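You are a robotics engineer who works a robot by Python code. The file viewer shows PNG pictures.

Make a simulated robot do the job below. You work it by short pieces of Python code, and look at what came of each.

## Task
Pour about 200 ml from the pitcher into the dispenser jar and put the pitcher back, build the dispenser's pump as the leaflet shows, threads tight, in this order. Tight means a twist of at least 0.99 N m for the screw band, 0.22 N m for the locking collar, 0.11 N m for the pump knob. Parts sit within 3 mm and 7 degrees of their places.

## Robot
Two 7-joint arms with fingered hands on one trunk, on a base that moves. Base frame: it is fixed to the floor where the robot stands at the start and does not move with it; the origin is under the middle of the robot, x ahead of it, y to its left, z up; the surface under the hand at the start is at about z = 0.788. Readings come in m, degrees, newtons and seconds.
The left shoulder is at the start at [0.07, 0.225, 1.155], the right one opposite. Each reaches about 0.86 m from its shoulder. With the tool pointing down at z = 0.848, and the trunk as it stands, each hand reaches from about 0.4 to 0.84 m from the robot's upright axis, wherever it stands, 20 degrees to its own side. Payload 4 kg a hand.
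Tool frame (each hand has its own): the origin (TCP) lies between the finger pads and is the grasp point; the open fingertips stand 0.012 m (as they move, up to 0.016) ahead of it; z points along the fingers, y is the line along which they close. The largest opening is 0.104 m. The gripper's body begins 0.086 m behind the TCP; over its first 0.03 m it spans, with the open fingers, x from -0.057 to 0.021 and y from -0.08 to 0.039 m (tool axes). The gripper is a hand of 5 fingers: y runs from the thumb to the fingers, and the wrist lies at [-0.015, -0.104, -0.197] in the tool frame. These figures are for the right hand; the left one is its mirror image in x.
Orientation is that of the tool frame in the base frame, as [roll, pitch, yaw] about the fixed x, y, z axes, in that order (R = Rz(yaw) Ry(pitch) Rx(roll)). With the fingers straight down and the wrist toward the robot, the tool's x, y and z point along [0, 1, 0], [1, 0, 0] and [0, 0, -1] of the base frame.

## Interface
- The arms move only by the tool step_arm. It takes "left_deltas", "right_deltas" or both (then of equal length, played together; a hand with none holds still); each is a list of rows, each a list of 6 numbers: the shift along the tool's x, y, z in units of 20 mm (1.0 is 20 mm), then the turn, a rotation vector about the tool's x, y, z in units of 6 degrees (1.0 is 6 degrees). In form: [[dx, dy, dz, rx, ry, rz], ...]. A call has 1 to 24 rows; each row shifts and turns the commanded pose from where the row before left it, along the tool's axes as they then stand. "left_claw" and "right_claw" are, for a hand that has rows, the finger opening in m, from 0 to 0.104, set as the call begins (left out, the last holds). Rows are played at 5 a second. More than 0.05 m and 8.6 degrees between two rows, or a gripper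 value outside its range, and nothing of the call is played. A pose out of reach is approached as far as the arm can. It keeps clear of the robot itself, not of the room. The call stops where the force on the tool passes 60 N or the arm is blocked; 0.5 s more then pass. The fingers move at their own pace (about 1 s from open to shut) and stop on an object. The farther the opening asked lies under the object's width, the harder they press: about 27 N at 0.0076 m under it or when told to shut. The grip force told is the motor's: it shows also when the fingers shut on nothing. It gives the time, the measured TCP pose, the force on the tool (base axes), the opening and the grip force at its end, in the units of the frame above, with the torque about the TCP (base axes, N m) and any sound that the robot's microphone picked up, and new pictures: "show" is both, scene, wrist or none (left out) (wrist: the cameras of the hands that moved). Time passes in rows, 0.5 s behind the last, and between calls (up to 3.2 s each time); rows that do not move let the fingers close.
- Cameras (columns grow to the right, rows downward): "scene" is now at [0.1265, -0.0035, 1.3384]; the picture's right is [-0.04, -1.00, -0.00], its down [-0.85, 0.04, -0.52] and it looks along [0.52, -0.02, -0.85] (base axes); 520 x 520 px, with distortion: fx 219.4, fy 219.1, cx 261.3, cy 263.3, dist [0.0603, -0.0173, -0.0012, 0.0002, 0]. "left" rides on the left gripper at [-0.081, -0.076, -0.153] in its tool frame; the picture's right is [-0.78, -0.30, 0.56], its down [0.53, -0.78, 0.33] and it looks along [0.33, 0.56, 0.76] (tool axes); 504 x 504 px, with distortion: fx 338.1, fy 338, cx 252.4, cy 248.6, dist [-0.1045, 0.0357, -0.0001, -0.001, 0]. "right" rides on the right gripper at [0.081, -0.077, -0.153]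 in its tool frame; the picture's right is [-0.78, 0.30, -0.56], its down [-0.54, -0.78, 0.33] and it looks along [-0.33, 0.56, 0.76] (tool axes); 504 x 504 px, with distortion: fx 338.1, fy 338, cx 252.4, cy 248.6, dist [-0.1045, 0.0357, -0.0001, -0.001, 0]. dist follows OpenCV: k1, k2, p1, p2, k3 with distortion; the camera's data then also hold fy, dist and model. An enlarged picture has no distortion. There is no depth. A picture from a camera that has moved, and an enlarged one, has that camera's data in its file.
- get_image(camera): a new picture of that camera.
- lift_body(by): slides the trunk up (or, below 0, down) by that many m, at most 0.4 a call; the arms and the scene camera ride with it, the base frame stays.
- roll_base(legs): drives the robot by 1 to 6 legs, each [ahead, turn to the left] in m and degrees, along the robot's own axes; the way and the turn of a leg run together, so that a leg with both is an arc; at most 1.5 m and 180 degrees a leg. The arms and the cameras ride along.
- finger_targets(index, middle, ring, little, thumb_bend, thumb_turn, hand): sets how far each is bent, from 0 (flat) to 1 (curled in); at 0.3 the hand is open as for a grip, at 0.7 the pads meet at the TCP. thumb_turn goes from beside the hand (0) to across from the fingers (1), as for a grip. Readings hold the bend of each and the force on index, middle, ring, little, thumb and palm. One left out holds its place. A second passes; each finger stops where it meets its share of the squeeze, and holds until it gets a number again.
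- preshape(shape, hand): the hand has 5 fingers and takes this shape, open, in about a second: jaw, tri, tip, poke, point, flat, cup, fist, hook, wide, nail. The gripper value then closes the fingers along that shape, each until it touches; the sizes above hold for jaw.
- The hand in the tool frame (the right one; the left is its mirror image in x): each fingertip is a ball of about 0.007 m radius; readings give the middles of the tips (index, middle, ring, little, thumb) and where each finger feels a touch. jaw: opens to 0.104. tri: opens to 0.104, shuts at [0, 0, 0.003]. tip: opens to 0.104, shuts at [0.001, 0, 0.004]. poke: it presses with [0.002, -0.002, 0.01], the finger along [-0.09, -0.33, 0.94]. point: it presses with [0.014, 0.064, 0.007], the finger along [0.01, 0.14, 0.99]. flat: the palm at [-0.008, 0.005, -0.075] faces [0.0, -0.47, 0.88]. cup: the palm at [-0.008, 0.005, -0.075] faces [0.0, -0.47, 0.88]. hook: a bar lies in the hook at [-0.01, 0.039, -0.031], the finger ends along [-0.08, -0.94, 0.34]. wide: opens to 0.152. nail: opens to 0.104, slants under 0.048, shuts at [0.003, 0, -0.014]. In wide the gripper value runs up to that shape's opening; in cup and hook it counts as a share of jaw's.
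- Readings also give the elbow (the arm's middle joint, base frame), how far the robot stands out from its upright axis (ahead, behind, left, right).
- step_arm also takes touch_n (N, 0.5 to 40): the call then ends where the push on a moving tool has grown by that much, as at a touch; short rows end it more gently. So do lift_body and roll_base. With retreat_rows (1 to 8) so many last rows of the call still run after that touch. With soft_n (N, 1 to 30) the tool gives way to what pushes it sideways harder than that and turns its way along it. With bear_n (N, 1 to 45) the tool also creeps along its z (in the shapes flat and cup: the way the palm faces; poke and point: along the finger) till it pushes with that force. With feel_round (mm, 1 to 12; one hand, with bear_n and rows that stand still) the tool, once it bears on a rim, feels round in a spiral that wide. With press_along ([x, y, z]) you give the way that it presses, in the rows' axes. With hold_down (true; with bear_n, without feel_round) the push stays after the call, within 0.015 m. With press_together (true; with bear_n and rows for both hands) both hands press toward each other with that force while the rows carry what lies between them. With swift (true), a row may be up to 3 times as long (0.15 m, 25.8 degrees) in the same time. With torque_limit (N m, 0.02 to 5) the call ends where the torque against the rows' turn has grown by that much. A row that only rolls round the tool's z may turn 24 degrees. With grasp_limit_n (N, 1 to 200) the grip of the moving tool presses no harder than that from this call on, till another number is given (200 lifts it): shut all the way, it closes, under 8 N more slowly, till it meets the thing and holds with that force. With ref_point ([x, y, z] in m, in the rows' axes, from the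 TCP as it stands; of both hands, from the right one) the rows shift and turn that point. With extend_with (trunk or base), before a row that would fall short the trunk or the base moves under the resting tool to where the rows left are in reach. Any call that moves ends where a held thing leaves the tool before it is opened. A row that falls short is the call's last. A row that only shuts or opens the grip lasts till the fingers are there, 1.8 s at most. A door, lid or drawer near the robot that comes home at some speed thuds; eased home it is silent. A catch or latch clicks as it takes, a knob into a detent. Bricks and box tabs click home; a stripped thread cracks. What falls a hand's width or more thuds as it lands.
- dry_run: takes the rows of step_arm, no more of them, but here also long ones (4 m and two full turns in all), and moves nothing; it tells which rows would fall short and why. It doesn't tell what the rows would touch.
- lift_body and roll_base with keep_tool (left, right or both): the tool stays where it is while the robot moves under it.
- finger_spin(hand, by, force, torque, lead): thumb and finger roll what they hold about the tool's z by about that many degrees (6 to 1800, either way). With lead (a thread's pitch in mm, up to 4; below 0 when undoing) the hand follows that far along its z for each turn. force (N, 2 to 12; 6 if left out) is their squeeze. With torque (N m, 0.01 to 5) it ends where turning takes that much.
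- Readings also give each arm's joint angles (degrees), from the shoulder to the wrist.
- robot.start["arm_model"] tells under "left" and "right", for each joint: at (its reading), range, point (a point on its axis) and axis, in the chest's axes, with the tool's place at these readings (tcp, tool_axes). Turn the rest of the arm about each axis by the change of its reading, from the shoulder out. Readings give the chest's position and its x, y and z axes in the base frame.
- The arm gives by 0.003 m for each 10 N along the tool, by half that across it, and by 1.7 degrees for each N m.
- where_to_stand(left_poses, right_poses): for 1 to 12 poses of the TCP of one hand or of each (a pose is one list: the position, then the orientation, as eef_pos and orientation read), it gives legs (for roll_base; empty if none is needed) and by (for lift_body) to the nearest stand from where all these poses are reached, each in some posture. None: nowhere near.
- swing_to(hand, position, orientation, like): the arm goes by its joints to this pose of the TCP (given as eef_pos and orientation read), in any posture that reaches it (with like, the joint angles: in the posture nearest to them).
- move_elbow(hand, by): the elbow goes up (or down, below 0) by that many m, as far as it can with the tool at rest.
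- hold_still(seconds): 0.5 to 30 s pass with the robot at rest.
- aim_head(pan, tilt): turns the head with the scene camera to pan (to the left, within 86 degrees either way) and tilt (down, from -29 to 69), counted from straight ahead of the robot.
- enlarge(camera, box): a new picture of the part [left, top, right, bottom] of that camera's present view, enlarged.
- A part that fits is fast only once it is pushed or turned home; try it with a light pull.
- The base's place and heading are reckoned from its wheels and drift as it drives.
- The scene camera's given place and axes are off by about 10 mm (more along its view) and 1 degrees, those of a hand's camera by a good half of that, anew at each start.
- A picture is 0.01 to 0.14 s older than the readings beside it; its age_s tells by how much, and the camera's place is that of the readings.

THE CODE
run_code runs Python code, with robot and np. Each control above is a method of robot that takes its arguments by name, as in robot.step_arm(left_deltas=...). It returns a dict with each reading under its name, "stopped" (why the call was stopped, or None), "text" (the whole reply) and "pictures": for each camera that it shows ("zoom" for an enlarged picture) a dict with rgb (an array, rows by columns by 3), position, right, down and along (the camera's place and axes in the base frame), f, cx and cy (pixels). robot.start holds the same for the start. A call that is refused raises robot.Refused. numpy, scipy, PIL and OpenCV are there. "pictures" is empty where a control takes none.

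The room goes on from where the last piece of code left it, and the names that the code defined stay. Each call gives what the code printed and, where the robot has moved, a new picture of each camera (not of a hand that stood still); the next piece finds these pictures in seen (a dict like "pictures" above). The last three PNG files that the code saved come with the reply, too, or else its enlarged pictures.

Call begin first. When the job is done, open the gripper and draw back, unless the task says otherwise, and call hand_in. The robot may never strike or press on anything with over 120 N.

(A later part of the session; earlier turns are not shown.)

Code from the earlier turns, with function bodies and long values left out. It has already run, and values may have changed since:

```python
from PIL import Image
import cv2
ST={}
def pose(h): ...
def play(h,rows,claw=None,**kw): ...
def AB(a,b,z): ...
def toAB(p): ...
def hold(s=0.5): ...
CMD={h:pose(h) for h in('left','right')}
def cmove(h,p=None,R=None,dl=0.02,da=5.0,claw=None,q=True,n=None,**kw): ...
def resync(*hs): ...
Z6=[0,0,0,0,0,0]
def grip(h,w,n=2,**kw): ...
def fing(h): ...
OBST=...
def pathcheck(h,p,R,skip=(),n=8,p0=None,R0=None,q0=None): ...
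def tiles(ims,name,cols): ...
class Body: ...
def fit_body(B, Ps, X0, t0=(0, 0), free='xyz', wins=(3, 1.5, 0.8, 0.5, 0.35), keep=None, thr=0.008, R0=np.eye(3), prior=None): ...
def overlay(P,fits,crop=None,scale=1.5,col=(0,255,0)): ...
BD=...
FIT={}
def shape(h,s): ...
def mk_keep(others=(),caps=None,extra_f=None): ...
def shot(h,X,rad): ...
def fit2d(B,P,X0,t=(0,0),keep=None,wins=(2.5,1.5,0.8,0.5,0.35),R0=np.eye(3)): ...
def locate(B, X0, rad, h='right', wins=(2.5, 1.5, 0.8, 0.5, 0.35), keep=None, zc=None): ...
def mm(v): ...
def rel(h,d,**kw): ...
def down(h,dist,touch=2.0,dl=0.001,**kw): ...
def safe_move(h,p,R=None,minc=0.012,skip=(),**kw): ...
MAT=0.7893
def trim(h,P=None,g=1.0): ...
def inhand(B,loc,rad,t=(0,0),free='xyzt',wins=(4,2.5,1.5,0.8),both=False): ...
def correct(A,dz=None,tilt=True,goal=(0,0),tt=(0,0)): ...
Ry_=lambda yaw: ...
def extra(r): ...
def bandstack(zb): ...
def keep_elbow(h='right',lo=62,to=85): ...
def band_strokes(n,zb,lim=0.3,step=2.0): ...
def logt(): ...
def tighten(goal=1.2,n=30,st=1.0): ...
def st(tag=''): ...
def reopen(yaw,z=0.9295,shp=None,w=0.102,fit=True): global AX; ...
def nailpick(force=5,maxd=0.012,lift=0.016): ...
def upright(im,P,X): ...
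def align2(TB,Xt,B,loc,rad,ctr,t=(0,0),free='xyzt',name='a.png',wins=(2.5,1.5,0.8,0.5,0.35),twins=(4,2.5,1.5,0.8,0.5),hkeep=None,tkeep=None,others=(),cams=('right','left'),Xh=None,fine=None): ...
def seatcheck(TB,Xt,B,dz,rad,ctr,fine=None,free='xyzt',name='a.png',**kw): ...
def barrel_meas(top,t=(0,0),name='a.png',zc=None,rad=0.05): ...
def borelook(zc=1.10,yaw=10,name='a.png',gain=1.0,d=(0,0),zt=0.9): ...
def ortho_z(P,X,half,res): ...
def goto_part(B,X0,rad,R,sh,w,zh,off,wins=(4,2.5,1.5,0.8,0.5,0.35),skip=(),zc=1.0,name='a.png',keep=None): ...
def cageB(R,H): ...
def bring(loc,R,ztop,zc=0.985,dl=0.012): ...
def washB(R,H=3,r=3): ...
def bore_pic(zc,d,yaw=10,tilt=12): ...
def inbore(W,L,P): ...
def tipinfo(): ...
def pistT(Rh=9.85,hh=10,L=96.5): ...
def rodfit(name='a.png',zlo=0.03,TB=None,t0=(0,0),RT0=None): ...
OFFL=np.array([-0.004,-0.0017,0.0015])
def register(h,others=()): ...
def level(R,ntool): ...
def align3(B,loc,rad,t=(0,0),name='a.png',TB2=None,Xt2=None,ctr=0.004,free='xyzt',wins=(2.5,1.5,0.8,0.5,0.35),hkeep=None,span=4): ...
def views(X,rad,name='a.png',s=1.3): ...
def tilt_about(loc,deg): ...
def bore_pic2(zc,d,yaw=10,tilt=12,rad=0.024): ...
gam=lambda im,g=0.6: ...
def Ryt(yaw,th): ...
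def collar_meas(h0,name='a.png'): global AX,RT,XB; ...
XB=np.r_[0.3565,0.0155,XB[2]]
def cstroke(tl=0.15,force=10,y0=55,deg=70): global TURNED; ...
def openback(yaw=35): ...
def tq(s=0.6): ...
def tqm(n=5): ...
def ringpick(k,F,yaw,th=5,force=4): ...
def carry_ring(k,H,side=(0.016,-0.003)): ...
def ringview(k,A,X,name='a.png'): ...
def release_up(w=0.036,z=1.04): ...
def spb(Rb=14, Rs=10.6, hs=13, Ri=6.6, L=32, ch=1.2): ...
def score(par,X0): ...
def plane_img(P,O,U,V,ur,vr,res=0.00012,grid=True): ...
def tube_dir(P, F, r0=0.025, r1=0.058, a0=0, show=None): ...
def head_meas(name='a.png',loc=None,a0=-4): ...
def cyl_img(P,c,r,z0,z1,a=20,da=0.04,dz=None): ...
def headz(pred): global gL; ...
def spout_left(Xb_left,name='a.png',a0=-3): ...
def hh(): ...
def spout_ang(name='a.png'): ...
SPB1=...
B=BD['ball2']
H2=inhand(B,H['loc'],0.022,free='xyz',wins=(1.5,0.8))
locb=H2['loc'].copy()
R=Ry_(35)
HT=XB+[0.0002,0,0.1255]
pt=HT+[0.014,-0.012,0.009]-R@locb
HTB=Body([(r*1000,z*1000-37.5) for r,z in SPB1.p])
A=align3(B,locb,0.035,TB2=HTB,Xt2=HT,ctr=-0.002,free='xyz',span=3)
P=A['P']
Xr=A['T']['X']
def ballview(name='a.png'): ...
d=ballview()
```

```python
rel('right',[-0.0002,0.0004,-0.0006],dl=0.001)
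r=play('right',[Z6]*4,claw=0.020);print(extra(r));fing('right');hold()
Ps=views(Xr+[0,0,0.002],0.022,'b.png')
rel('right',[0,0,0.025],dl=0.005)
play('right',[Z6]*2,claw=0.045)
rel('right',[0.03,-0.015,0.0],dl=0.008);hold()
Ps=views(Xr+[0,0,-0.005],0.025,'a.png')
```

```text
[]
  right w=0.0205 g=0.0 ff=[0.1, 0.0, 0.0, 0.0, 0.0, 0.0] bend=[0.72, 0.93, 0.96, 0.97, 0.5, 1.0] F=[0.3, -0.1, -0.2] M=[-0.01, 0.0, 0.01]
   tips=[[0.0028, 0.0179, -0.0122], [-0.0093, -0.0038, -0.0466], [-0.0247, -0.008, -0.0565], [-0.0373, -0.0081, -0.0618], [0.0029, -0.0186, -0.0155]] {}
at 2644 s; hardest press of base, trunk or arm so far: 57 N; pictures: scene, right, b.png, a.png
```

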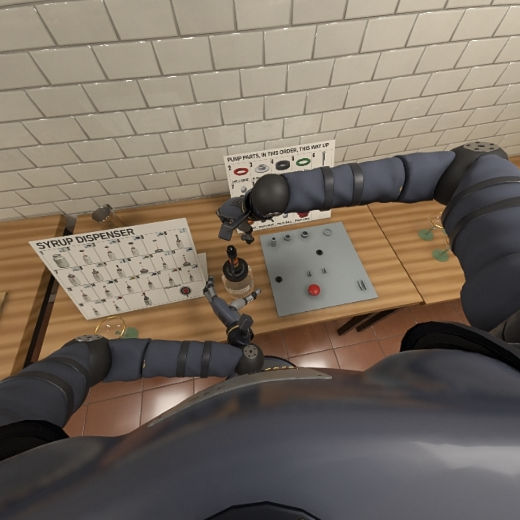

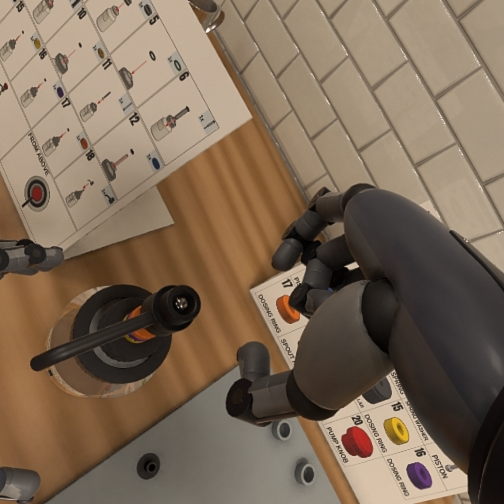

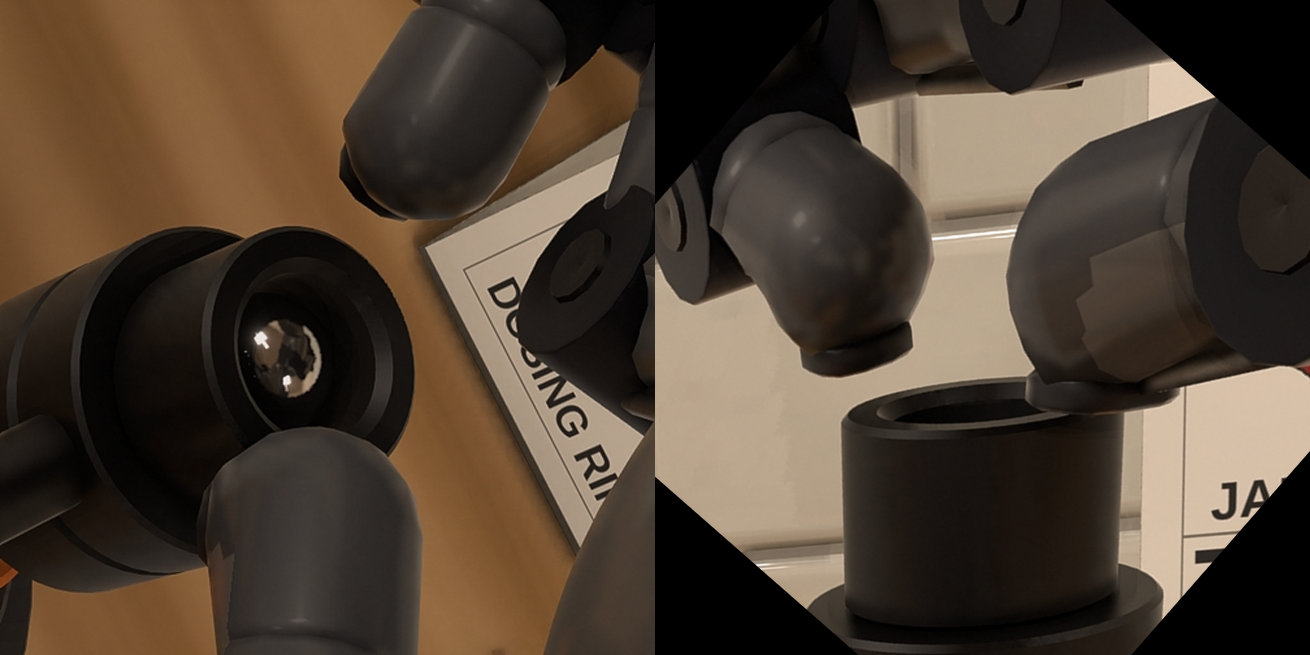

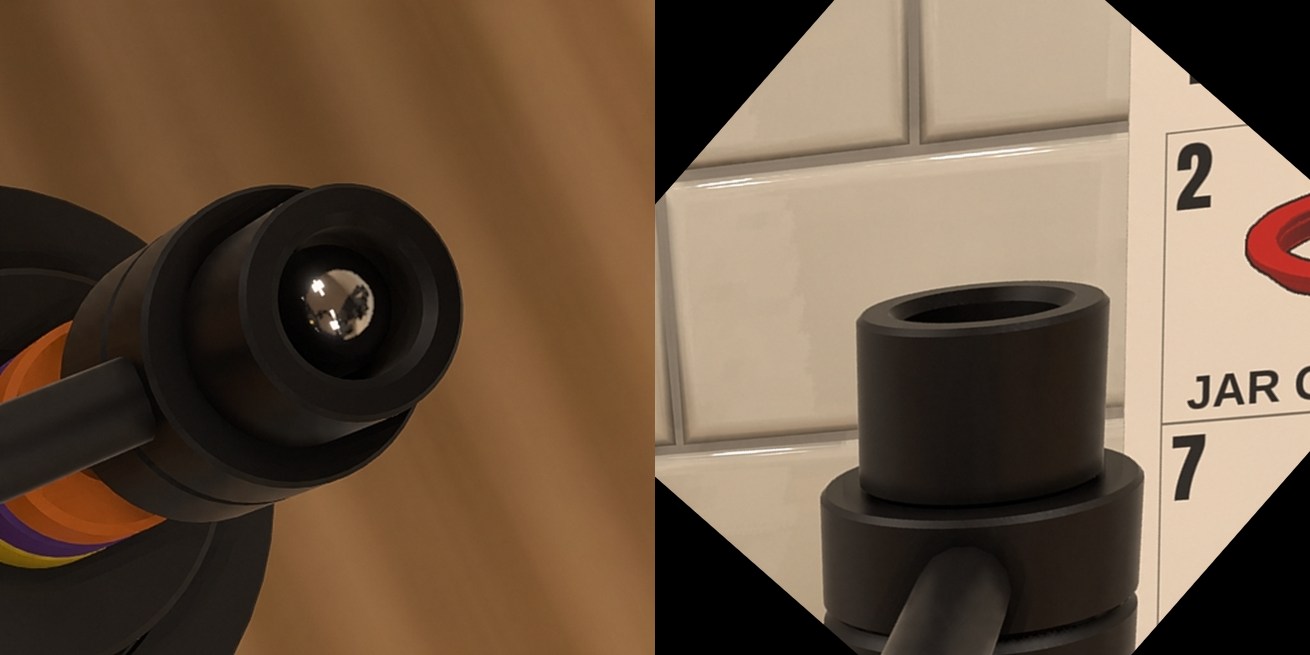

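```python
resync('right')
safe_move('right',AB(0.42,-0.22,1.07),Ry_(15),dl=0.015,minc=0.005);keep_elbow()
shape('right','tri');play('right',[Z6],claw=0.062)
safe_move('right',AB(0.38,-0.31,0.93),Ry_(5),dl=0.02,minc=0.005);keep_elbow()
XK=np.r_[FIT['knob']['X'][:2],MAT];KP=[]
for (a,b,z,R) in((0.30,-0.37,0.865,Ry_(5)),(0.28,-0.29,0.865,Ryt(0,-20)),(0.2785,-0.3216,0.85,Ry_(5))):
    print(pathcheck('right',AB(a,b,z),R))
    safe_move('right',AB(a,b,z),R,dl=0.012,minc=0.005);keep_elbow();hold()
    KP.append(shot('right',XK+[0,0,0.013],0.032));print(ST['right_joint angles'],toAB(KP[-1]['position']))
tiles([upright(overlay(P,[dict(B=BD['knob'],X=XK,R=np.eye(3))],scale=1.3),P,XK) for P in KP],'a.png',3)
```

```text
((np.float64(0.049), 'knob'), np.float64(0.0), array([ 42.,  68., -97., 110.,  -5., -39.,  93.]))
[40.2, 68.1, -95.4, 110.1, -4.6, -38.9, 91.6] [ 0.2102 -0.2952  1.019 ]
((np.float64(0.038), 'other'), np.float64(0.0), array([ 38.,  46., -97., 114.,  -4., -84.,  84.]))
[38.9, 46.5, -97.1, 113.8, -3.5, -83.3, 84.4] [ 0.1996 -0.1585  0.9819]
((np.float64(0.034), 'knob'), np.float64(0.0), array([ 36.,  62., -96., 112., -10., -48.,  95.]))
[37.0, 62.0, -96.7, 112.0, -10.0, -47.5, 95.8] [ 0.1881 -0.2466  1.0038]
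at 2659 s; hardest press of base, trunk or arm so far: 57 N; pictures: scene, right, a.png
```

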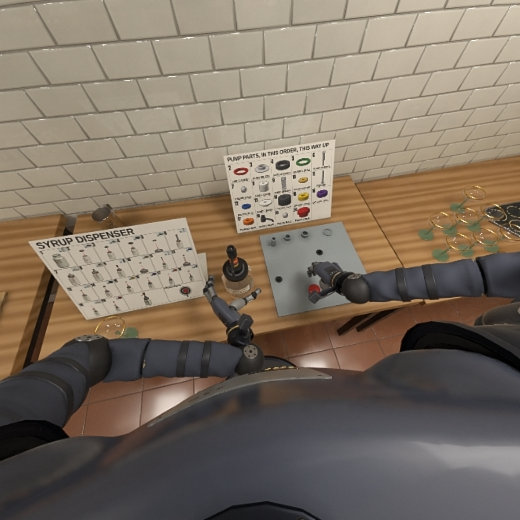

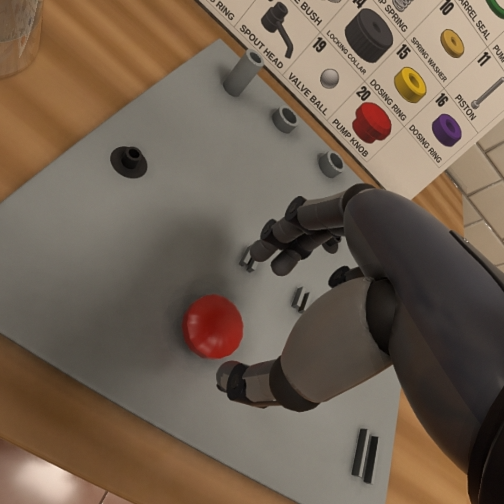

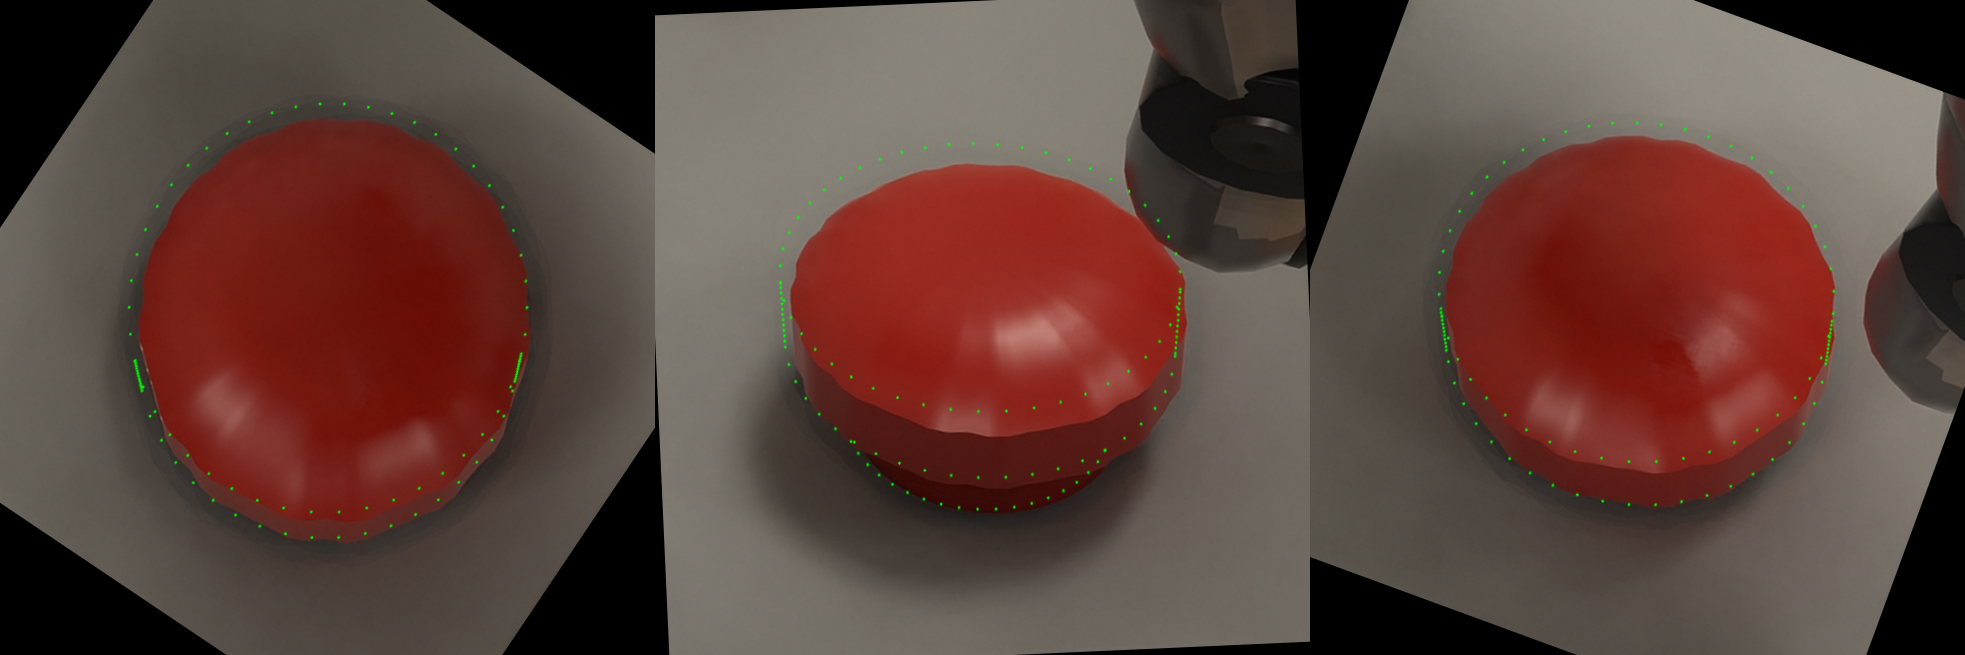

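```python
def knb(Rs=15,z1=11,z2=19,Rr=20.7): return Body([(0,0),(Rs,0),(Rs,z1),(Rr,z1),(Rr,z2),(17,z2+2.6),(12,z2+4.7),(6,z2+6),(0,z2+6.4)])
best=[]
for z1 in(10,11,12,13):
  for dz in(7,8):
    B=knb(15,z1,z1+dz);Gs=[fit_body(B,[P],XK,free='xy',wins=(2.5,1.5,0.8,0.5),keep=mk_keep()) for P in KP]
    Xs=np.array([g['X'] for g in Gs]);best.append((np.mean([g['frac']-g['err'] for g in Gs]),z1,dz,Xs.mean(0),Gs,B));print(z1,dz,round(best[-1][0],2),mm(Xs-XK)[:,:2].tolist())
b=max(best,key=lambda x:x[0]);KB=b[5];XK2=b[4][2]['X']
tiles([upright(overlay(P,[g],scale=1.3),P,XK) for P,g in zip(KP,b[4])],'a.png',3)
```

```text
10 7 0.42 [[-0.03, -0.66], [-0.52, -0.94], [0.45, -0.88]]
10 8 0.48 [[-0.07, -0.66], [-0.57, -0.51], [0.39, -0.83]]
11 7 0.46 [[-0.15, -0.62], [-1.03, -0.2], [0.32, -0.82]]
11 8 0.51 [[-0.31, -0.61], [-1.07, -0.14], [-0.06, -0.57]]
12 7 0.47 [[-0.42, -0.58], [-1.07, -0.14], [-0.22, -0.54]]
12 8 0.5 [[-0.66, -0.61], [-1.65, 0.72], [-0.55, -0.33]]
13 7 0.49 [[-0.71, -0.58], [-1.69, 0.76], [-0.72, -0.22]]
13 8 0.52 [[-1.04, -0.54], [-2.23, 1.42], [-1.01, 0.03]]
at 2659 s; hardest press of base, trunk or arm so far: 57 N; pictures: a.png
```

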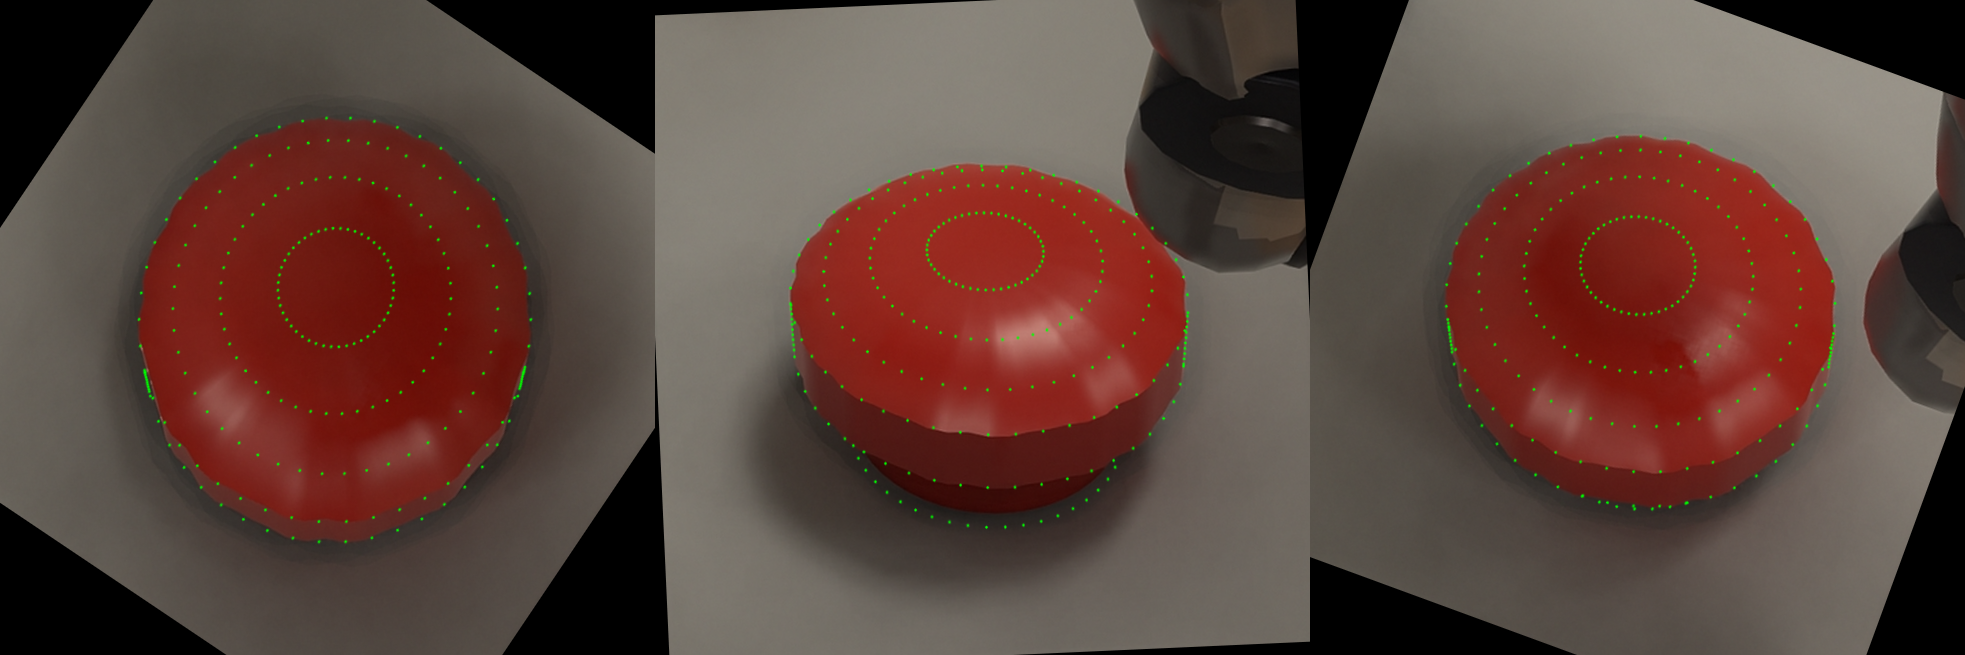

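```python
KB=knb(15,10.7,18.7);play('right',[Z6]*2,claw=0.054);T_=np.array(ST['right_fingertips']);print(T_)
yk=((T_[0,1]+T_[1,1])/2+T_[4,1])/2+0.00075;locK=np.array([0.0003,yk,0.0182]);print(mm(locK))
F=locate(KB,XK,0.032);trim('right',F['P'],0.6);X=F['X'];P=F['P'];d=X-(P['tp']+P['tR']@locK);print(mm(d),F['frac'])
rel('right',[d[0],d[1],d[2]+0.012],dl=0.005);hold()
F=locate(KB,X,0.032);X=F['X'];P=F['P'];d=X-(P['tp']+P['tR']@locK);print(mm(d),F['frac'])
rel('right',[d[0],d[1],0],dl=0.002)
hit=down('right',-d[2],touch=2.0,dl=0.002);hold()
F=locate(KB,X,0.032);X=F['X'];P=F['P'];d=X-(P['tp']+P['tR']@locK);print(mm(d),F['frac'],ST['right_joint angles'])
Image.fromarray(overlay(F['P'],[F])).save('a.png');fing('right')
```

```text
[[ 0.0092  0.0344  0.0044]
 [-0.0077  0.0338  0.004 ]
 [-0.0251 -0.0071 -0.0548]
 [-0.0374 -0.0071 -0.0612]
 [ 0.     -0.0347  0.0025]]
[ 0.3   0.45 18.2 ]
[ -4.03  -0.25 -42.67] 0.5975975975975976
[ -0.31   0.   -11.41] 0.6149425287356322
  down: hit=False z=0.8088 F=[0.0, -0.5, 1.2] ff=[0.0, 0.0, 0.0, 0.0, 0.1, 0.0]
[-0.34  0.55 -1.3 ] 0.6676136363636364 [32.4, 57.7, -95.6, 104.1, -15.3, -44.6, 99.7]
  right w=0.0542 g=0.0 ff=[0.0, 0.0, 0.0, 0.1, 0.0, 0.0] bend=[0.49, 0.49, 0.95, 0.96, 0.49, 1.0] F=[-0.5, -0.8, -1.0] M=[0.02, 0.02, 0.02]
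   tips=[[0.0092, 0.0344, 0.0044], [-0.009, 0.0335, 0.0044], [-0.0251, -0.0071, -0.0548], [-0.0374, -0.0071, -0.0612], [0.0, -0.0347, 0.0025]] {}
at 2665 s; hardest press of base, trunk or arm so far: 57 N; pictures: scene, right, a.png
```

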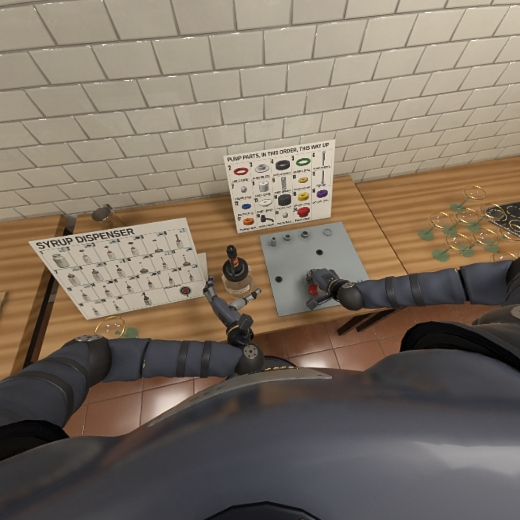

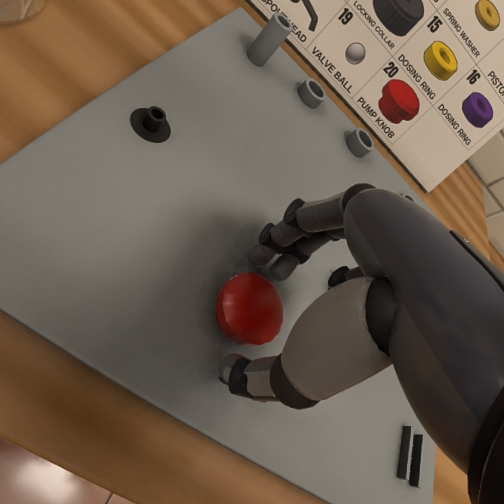

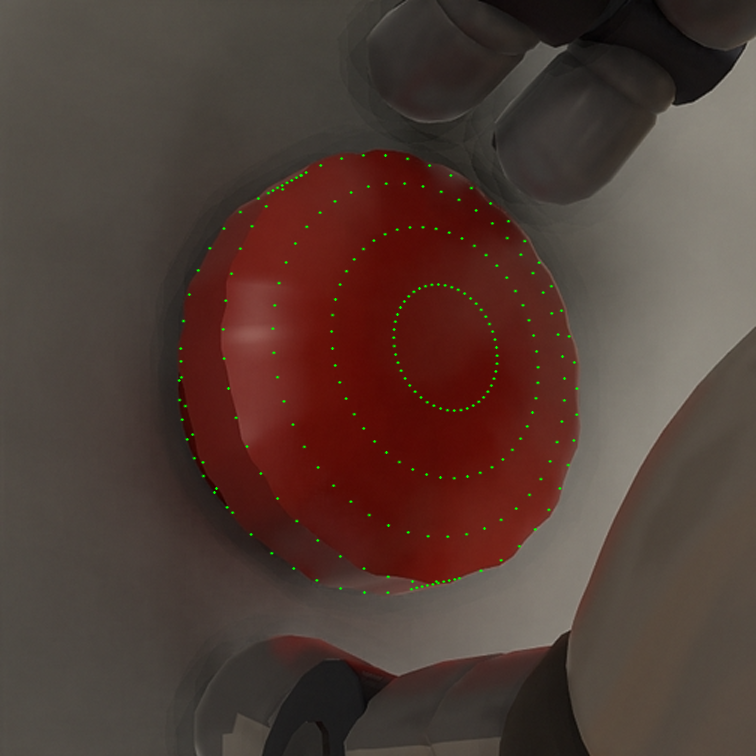

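```python
rel('right',[d[0],d[1],-0.0016],dl=0.001);hold()
grip('right',0.0,6,grasp_limit_n=7);grip('right',0.0,3,grasp_limit_n=9)
rel('right',[0,0,0.02],dl=0.005);hold();fing('right')
KB=Body([(0,0),(15,0),(15,10.7),(20.7,10.7),(20.7,18.7),(0,22)])
H=inhand(KB,locK,0.032);Image.fromarray(overlay(H['P'],[H])).save('a.png')
```

```text
right w=0.0334 g=7.2 ff=[3.6, 3.1, 0.0, 0.0, 7.0, 0.1] bend=[0.57, 0.58, 1.0, 1.0, 0.56, 1.0] F=[-1.0, -0.1, -0.4] M=[-0.01, 0.0, 0.01]
   tips=[[0.0086, 0.0227, 0.0037], [-0.0085, 0.0234, 0.004], [-0.0252, -0.0064, -0.0642], [-0.0361, -0.0065, -0.0692], [-0.0001, -0.0272, 0.0025]] {'right_touch': [[0.0069, 0.0183, 0.0037], [-0.0067, 0.018, 0.0043], None, None, [-0.0001, -0.0222, 0.0032]]}
  right w=0.0346 g=9.1 ff=[4.6, 4.0, 0.0, 0.1, 8.7, 0.1] bend=[0.58, 0.58, 1.0, 1.0, 0.55, 1.0] F=[0.2, -0.6, 0.9] M=[0.02, 0.0, 0.0]
   tips=[[0.0086, 0.0227, 0.0037], [-0.0085, 0.0234, 0.004], [-0.0251, -0.0045, -0.0653], [-0.0367, -0.0045, -0.0708], [-0.0001, -0.0272, 0.0025]] {'right_touch': [[0.0068, 0.019, 0.0036], [-0.0068, 0.0184, 0.0042], None, None, [0.0009, -0.0206, 0.0036]]}
  right w=0.0334 g=9.1 ff=[5.0, 3.9, 0.0, 0.0, 9.0, 0.0] bend=[0.57, 0.58, 1.0, 1.0, 0.55, 1.0] F=[1.0, 0.7, 0.3] M=[-0.01, 0.01, 0.0]
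   tips=[[0.0086, 0.0227, 0.0037], [-0.0085, 0.0234, 0.004], [-0.0251, -0.0045, -0.0653], [-0.0367, -0.0045, -0.0708], [-0.0001, -0.0272, 0.0025]] {'right_touch': [[0.0074, 0.0175, 0.0041], [-0.0072, 0.0183, 0.0045], None, None, [-0.0001, -0.021, 0.0022]]}
  in hand [ 0.33 -1.56 15.25] tilt [-1.3 -0.1] err 0.119 frac 0.94
at 2671 s; hardest press of base, trunk or arm so far: 57 N; pictures: scene, right, a.png
```

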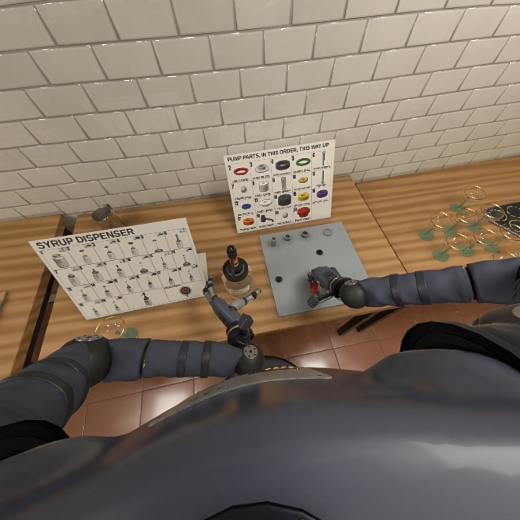

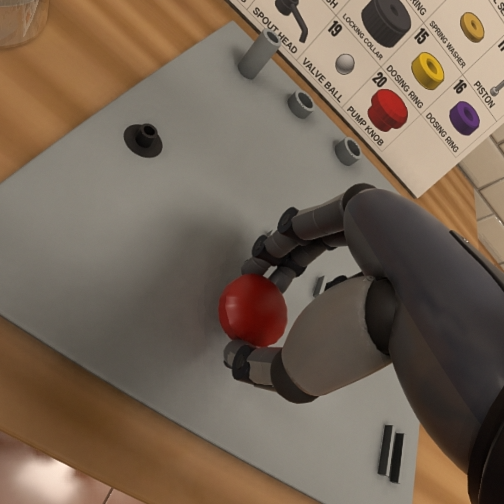

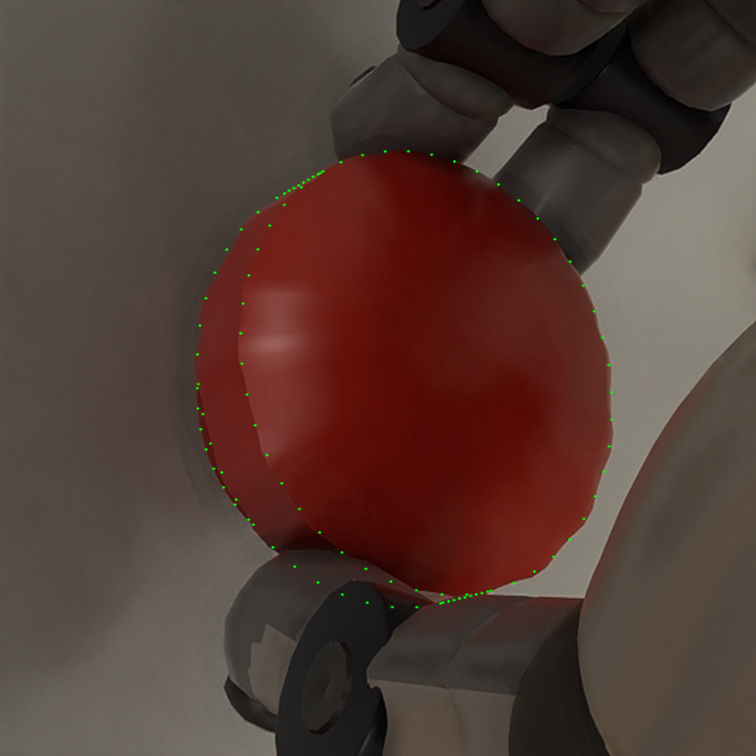

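```python
OBST.pop('knob',None)
ub=H['P']['tR'].T@H['R'][:,2];locK=np.array([0.0001,-0.0012,0.0163]);R=Ry_(45)
p=CMD['right'][0];safe_move('right',np.r_[p[:2],0.87],minc=-1,dl=0.012)
safe_move('right',AB(0.40,-0.28,0.94),Ry_(15),minc=0.005,dl=0.015);keep_elbow()
safe_move('right',AB(0.42,-0.2,1.09),R,minc=0.005,dl=0.015,da=3);keep_elbow()
pt=HT+[0.030,-0.010,0.008]-R@locK
safe_move('right',np.r_[pt[:2],1.09],R,minc=-1,dl=0.01);keep_elbow()
cmove('right',pt,R,dl=0.004);fing('right');print(ST['right_joint angles'])
A=align3(KB,locK,0.045,TB2=HTB,Xt2=HT,ctr=0.005,span=4)
```

```text
right w=0.0338 g=9.2 ff=[5.0, 3.2, 0.1, 0.0, 8.3, 0.1] bend=[0.58, 0.58, 1.0, 1.0, 0.55, 1.0] F=[0.2, 0.1, 0.0] M=[0.02, -0.01, 0.03]
   tips=[[0.0089, 0.0222, 0.0034], [-0.0085, 0.0234, 0.004], [-0.0251, -0.0045, -0.0653], [-0.0367, -0.0045, -0.0708], [0.0011, -0.0274, 0.0033]] {'right_touch': [[0.0083, 0.0179, 0.0036], [-0.0064, 0.0183, 0.0041], None, None, [0.0005, -0.0222, 0.0031]]}
[81.5, 34.4, -99.3, 113.1, 50.4, -50.8, 47.6]
  search [(0.59, -4.0), (0.49, -3.0), (0.49, -2.0), (0.26, -1.0)]
  stack [0.3603 0.0142 0.9278] L-R [-1.96 -1.61 -0.51] [(0.16, 0.63), (0.17, 0.83), (0.2, 0.83), (0.19, 0.81)] top [ -0.29  -0.72 125.29] res [0.15 0.15] 
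  held-top mm [28.66 -9.45  8.08] tilt [-0.2  0.2] res [0.04 0.04] err 0.12 frac 0.72 loc [ 0.39 -1.37 16.52]
at 2682 s; hardest press of base, trunk or arm so far: 57 N; pictures: scene, right, a.png
```

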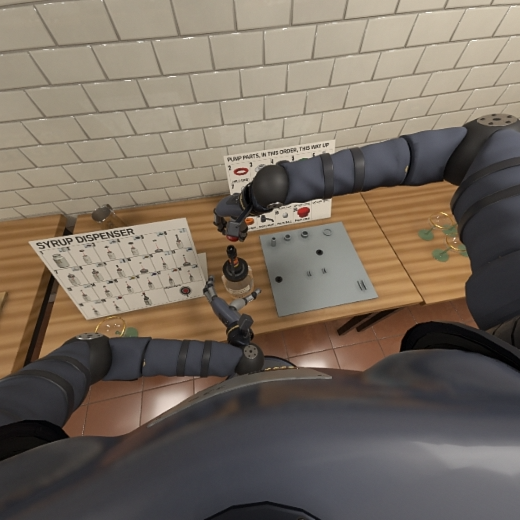

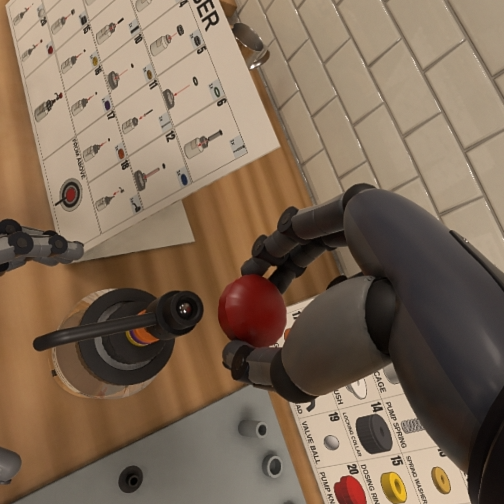

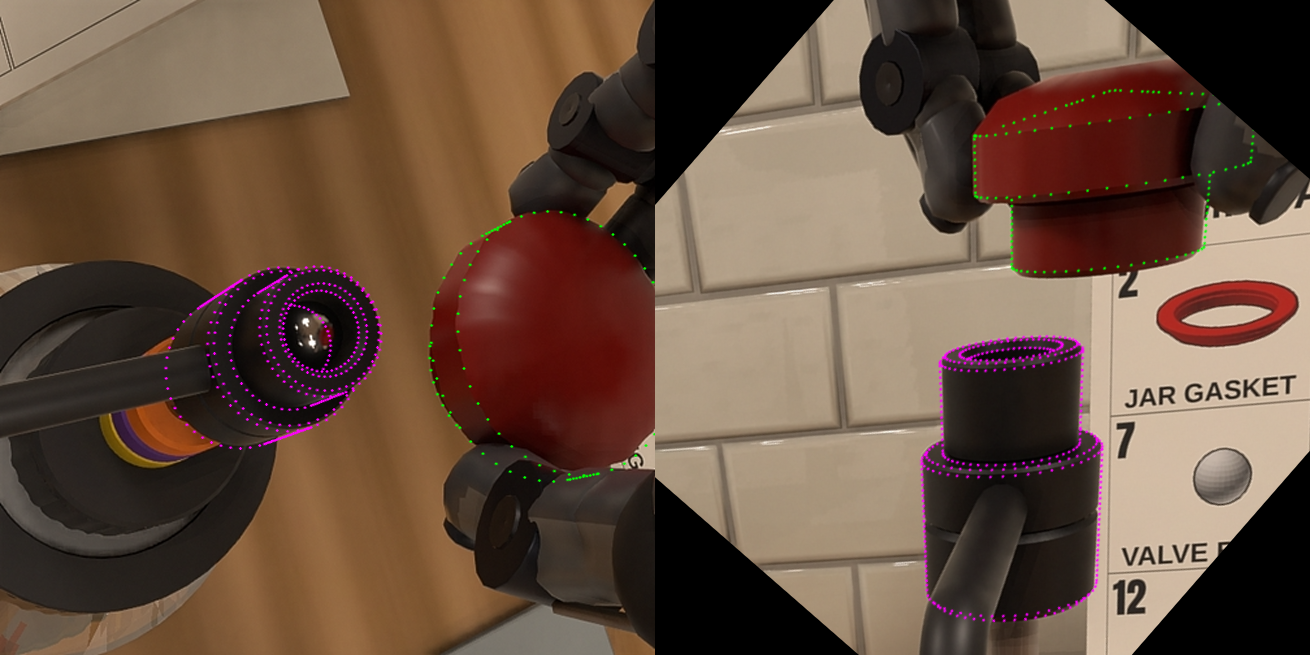

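```python
correct(A,dz=0.0037);hold()
KB=Body([(0,0),(14,0),(14.7,0.7),(14.7,11.4),(20.7,11.4),(20.7,19.4),(0,23)]);locK=A['loc']+[0,0,0.0007]
Xr=A['T']['X']
def knob_meas(Xt,name='a.png',loc=None,offl=None,Xh=None,free='xyzt'):
    global OFFL
    o=OFFL.copy();OFFL=np.array([-0.002,-0.0015,-0.001]) if offl is None else offl
    try: K=align2(HTB,Xt,KB,locK if loc is None else loc,0.04,ctr=-0.005,name=name,twins=(2.5,1.5,0.8,0.5),Xh=Xh,free=free)
    finally: OFFL=o
    return K
K=knob_meas(Xr)
```

```text
target [0.3624 0.0141 1.0491] L-R [-1.36 -1.31  2.92] fine [] err [(0.1, 0.8), (0.11, 0.75)] 
  held-target mm [2.02 0.87 1.58] tilt [ 0.6 -1.2] res [0.06 0.06] err 0.12 frac 0.73 loc [-1.41  0.65 19.61]
at 2686 s; hardest press of base, trunk or arm so far: 57 N; pictures: scene, right, a.png
```

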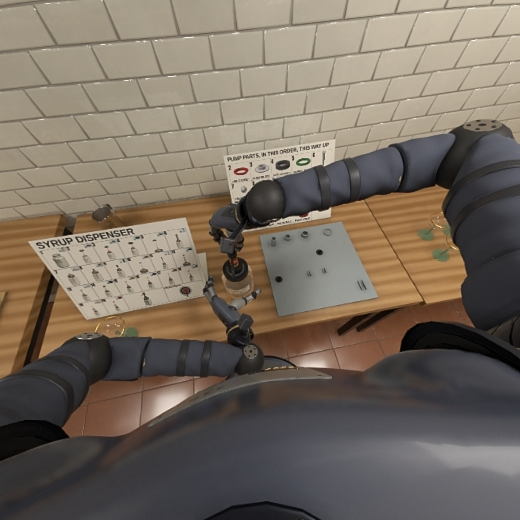

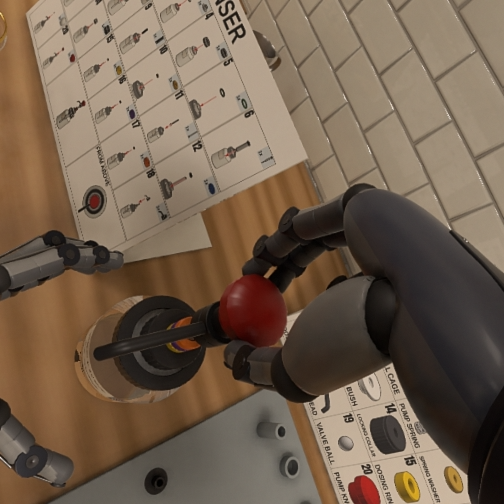

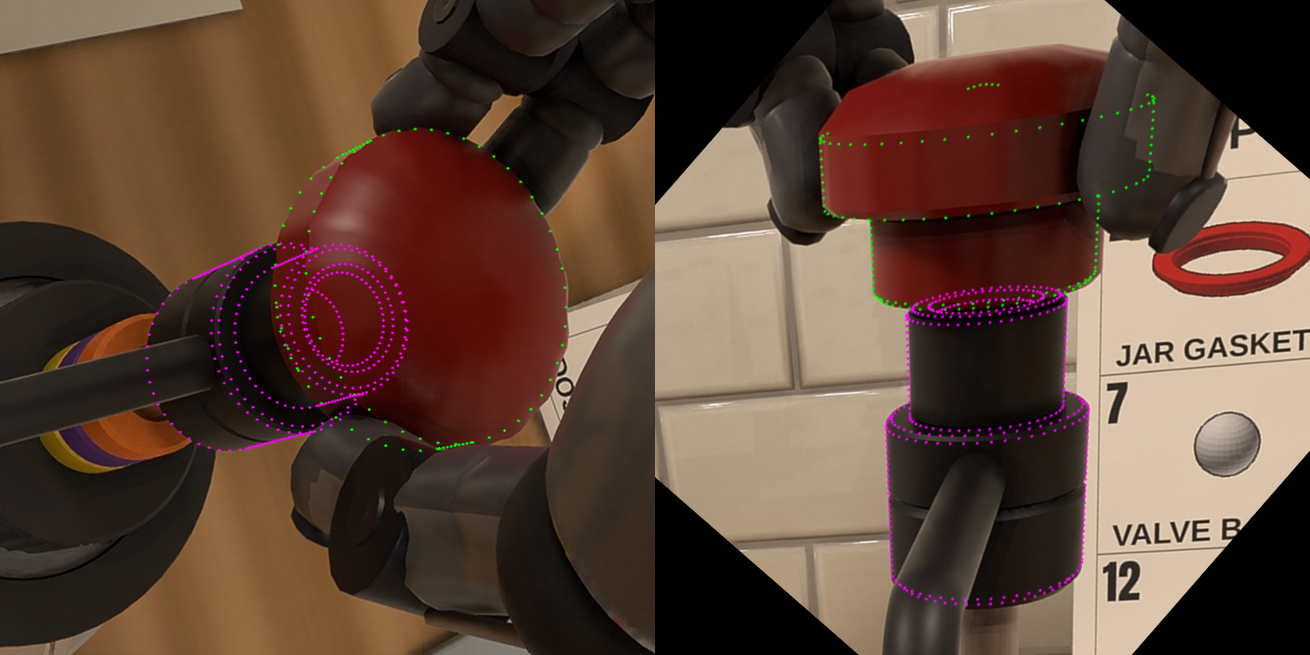

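```python
rel('right',[-0.0016,-0.0007,0.0005],dl=0.001);hold()
K=knob_meas(Xr)
```

```text
target [0.3624 0.0139 1.0489] L-R [-1.63 -1.21  3.17] fine [] err [(0.09, 0.78), (0.1, 0.76)] 
  held-target mm [0.34 0.89 2.05] tilt [ 0.5 -1.3] res [0.01 0.01] err 0.12 frac 0.72 loc [-1.49  0.62 19.62]
at 2687 s; hardest press of base, trunk or arm so far: 57 N; pictures: scene, a.png
```

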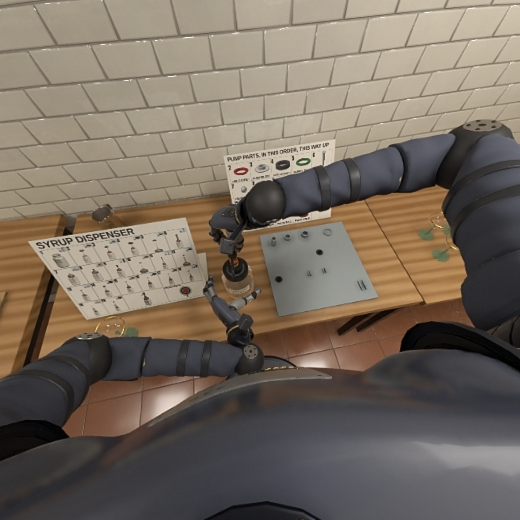

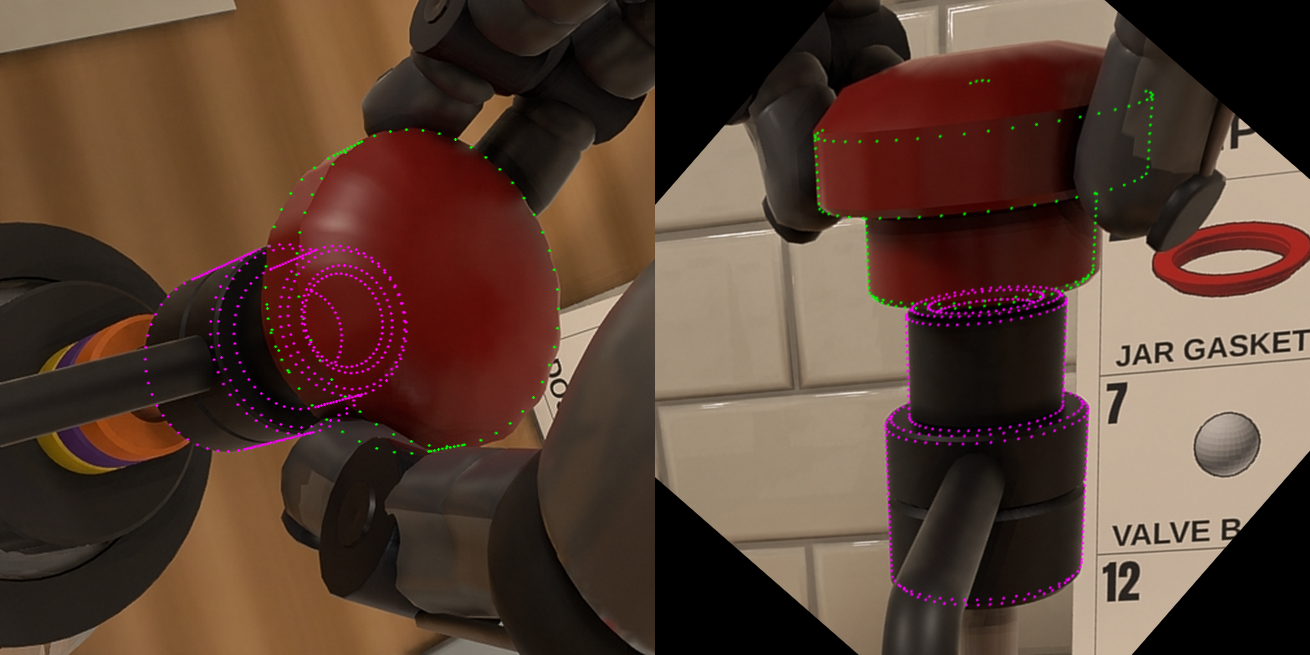

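```python
rel('right',[-0.0002,-0.0009,0],dl=0.001)
z0=pose('right')[0][2]
hit=down('right',0.010,touch=2.0,dl=0.0005);fing('right');print('went',(z0-pose('right')[0][2])*1e3)
K=knob_meas(Xr)
```

```text
['stopped in row 18 (right hand): the force on the tool changed by as much as was asked; the commanded pose now ']
  down: hit=True z=1.0643 F=[-0.2, 0.5, 2.3] ff=[4.7, 4.4, 0.0, 0.0, 8.2, 0.0]
  right w=0.0327 g=8.9 ff=[4.7, 4.4, 0.0, 0.0, 8.2, 0.0] bend=[0.58, 0.58, 1.0, 1.0, 0.56, 1.0] F=[-0.2, 0.5, 2.3] M=[0.03, -0.03, -0.02]
   tips=[[0.0094, 0.0233, 0.0038], [-0.0085, 0.0234, 0.004], [-0.0251, -0.0045, -0.0653], [-0.0367, -0.0045, -0.0708], [0.0005, -0.0263, 0.003]] {'right_touch': [[0.007, 0.0179, 0.0031], [-0.007, 0.0176, 0.0039], None, None, [0.0, -0.0217, 0.0023]]}
went 8.299999999999974
  target [0.3604 0.0133 1.0493] L-R [-0.84 -1.1   2.78] fine [] err [(0.1, 0.79), (0.12, 0.71)] 
  held-target mm [ 1.37  0.56 -4.62] tilt [ 0.8 -1.4] res [0.04 0.04] err 0.13 frac 0.73 loc [-1.7   0.74 19.61]
at 2692 s; hardest press of base, trunk or arm so far: 57 N; pictures: scene, right, a.png
```

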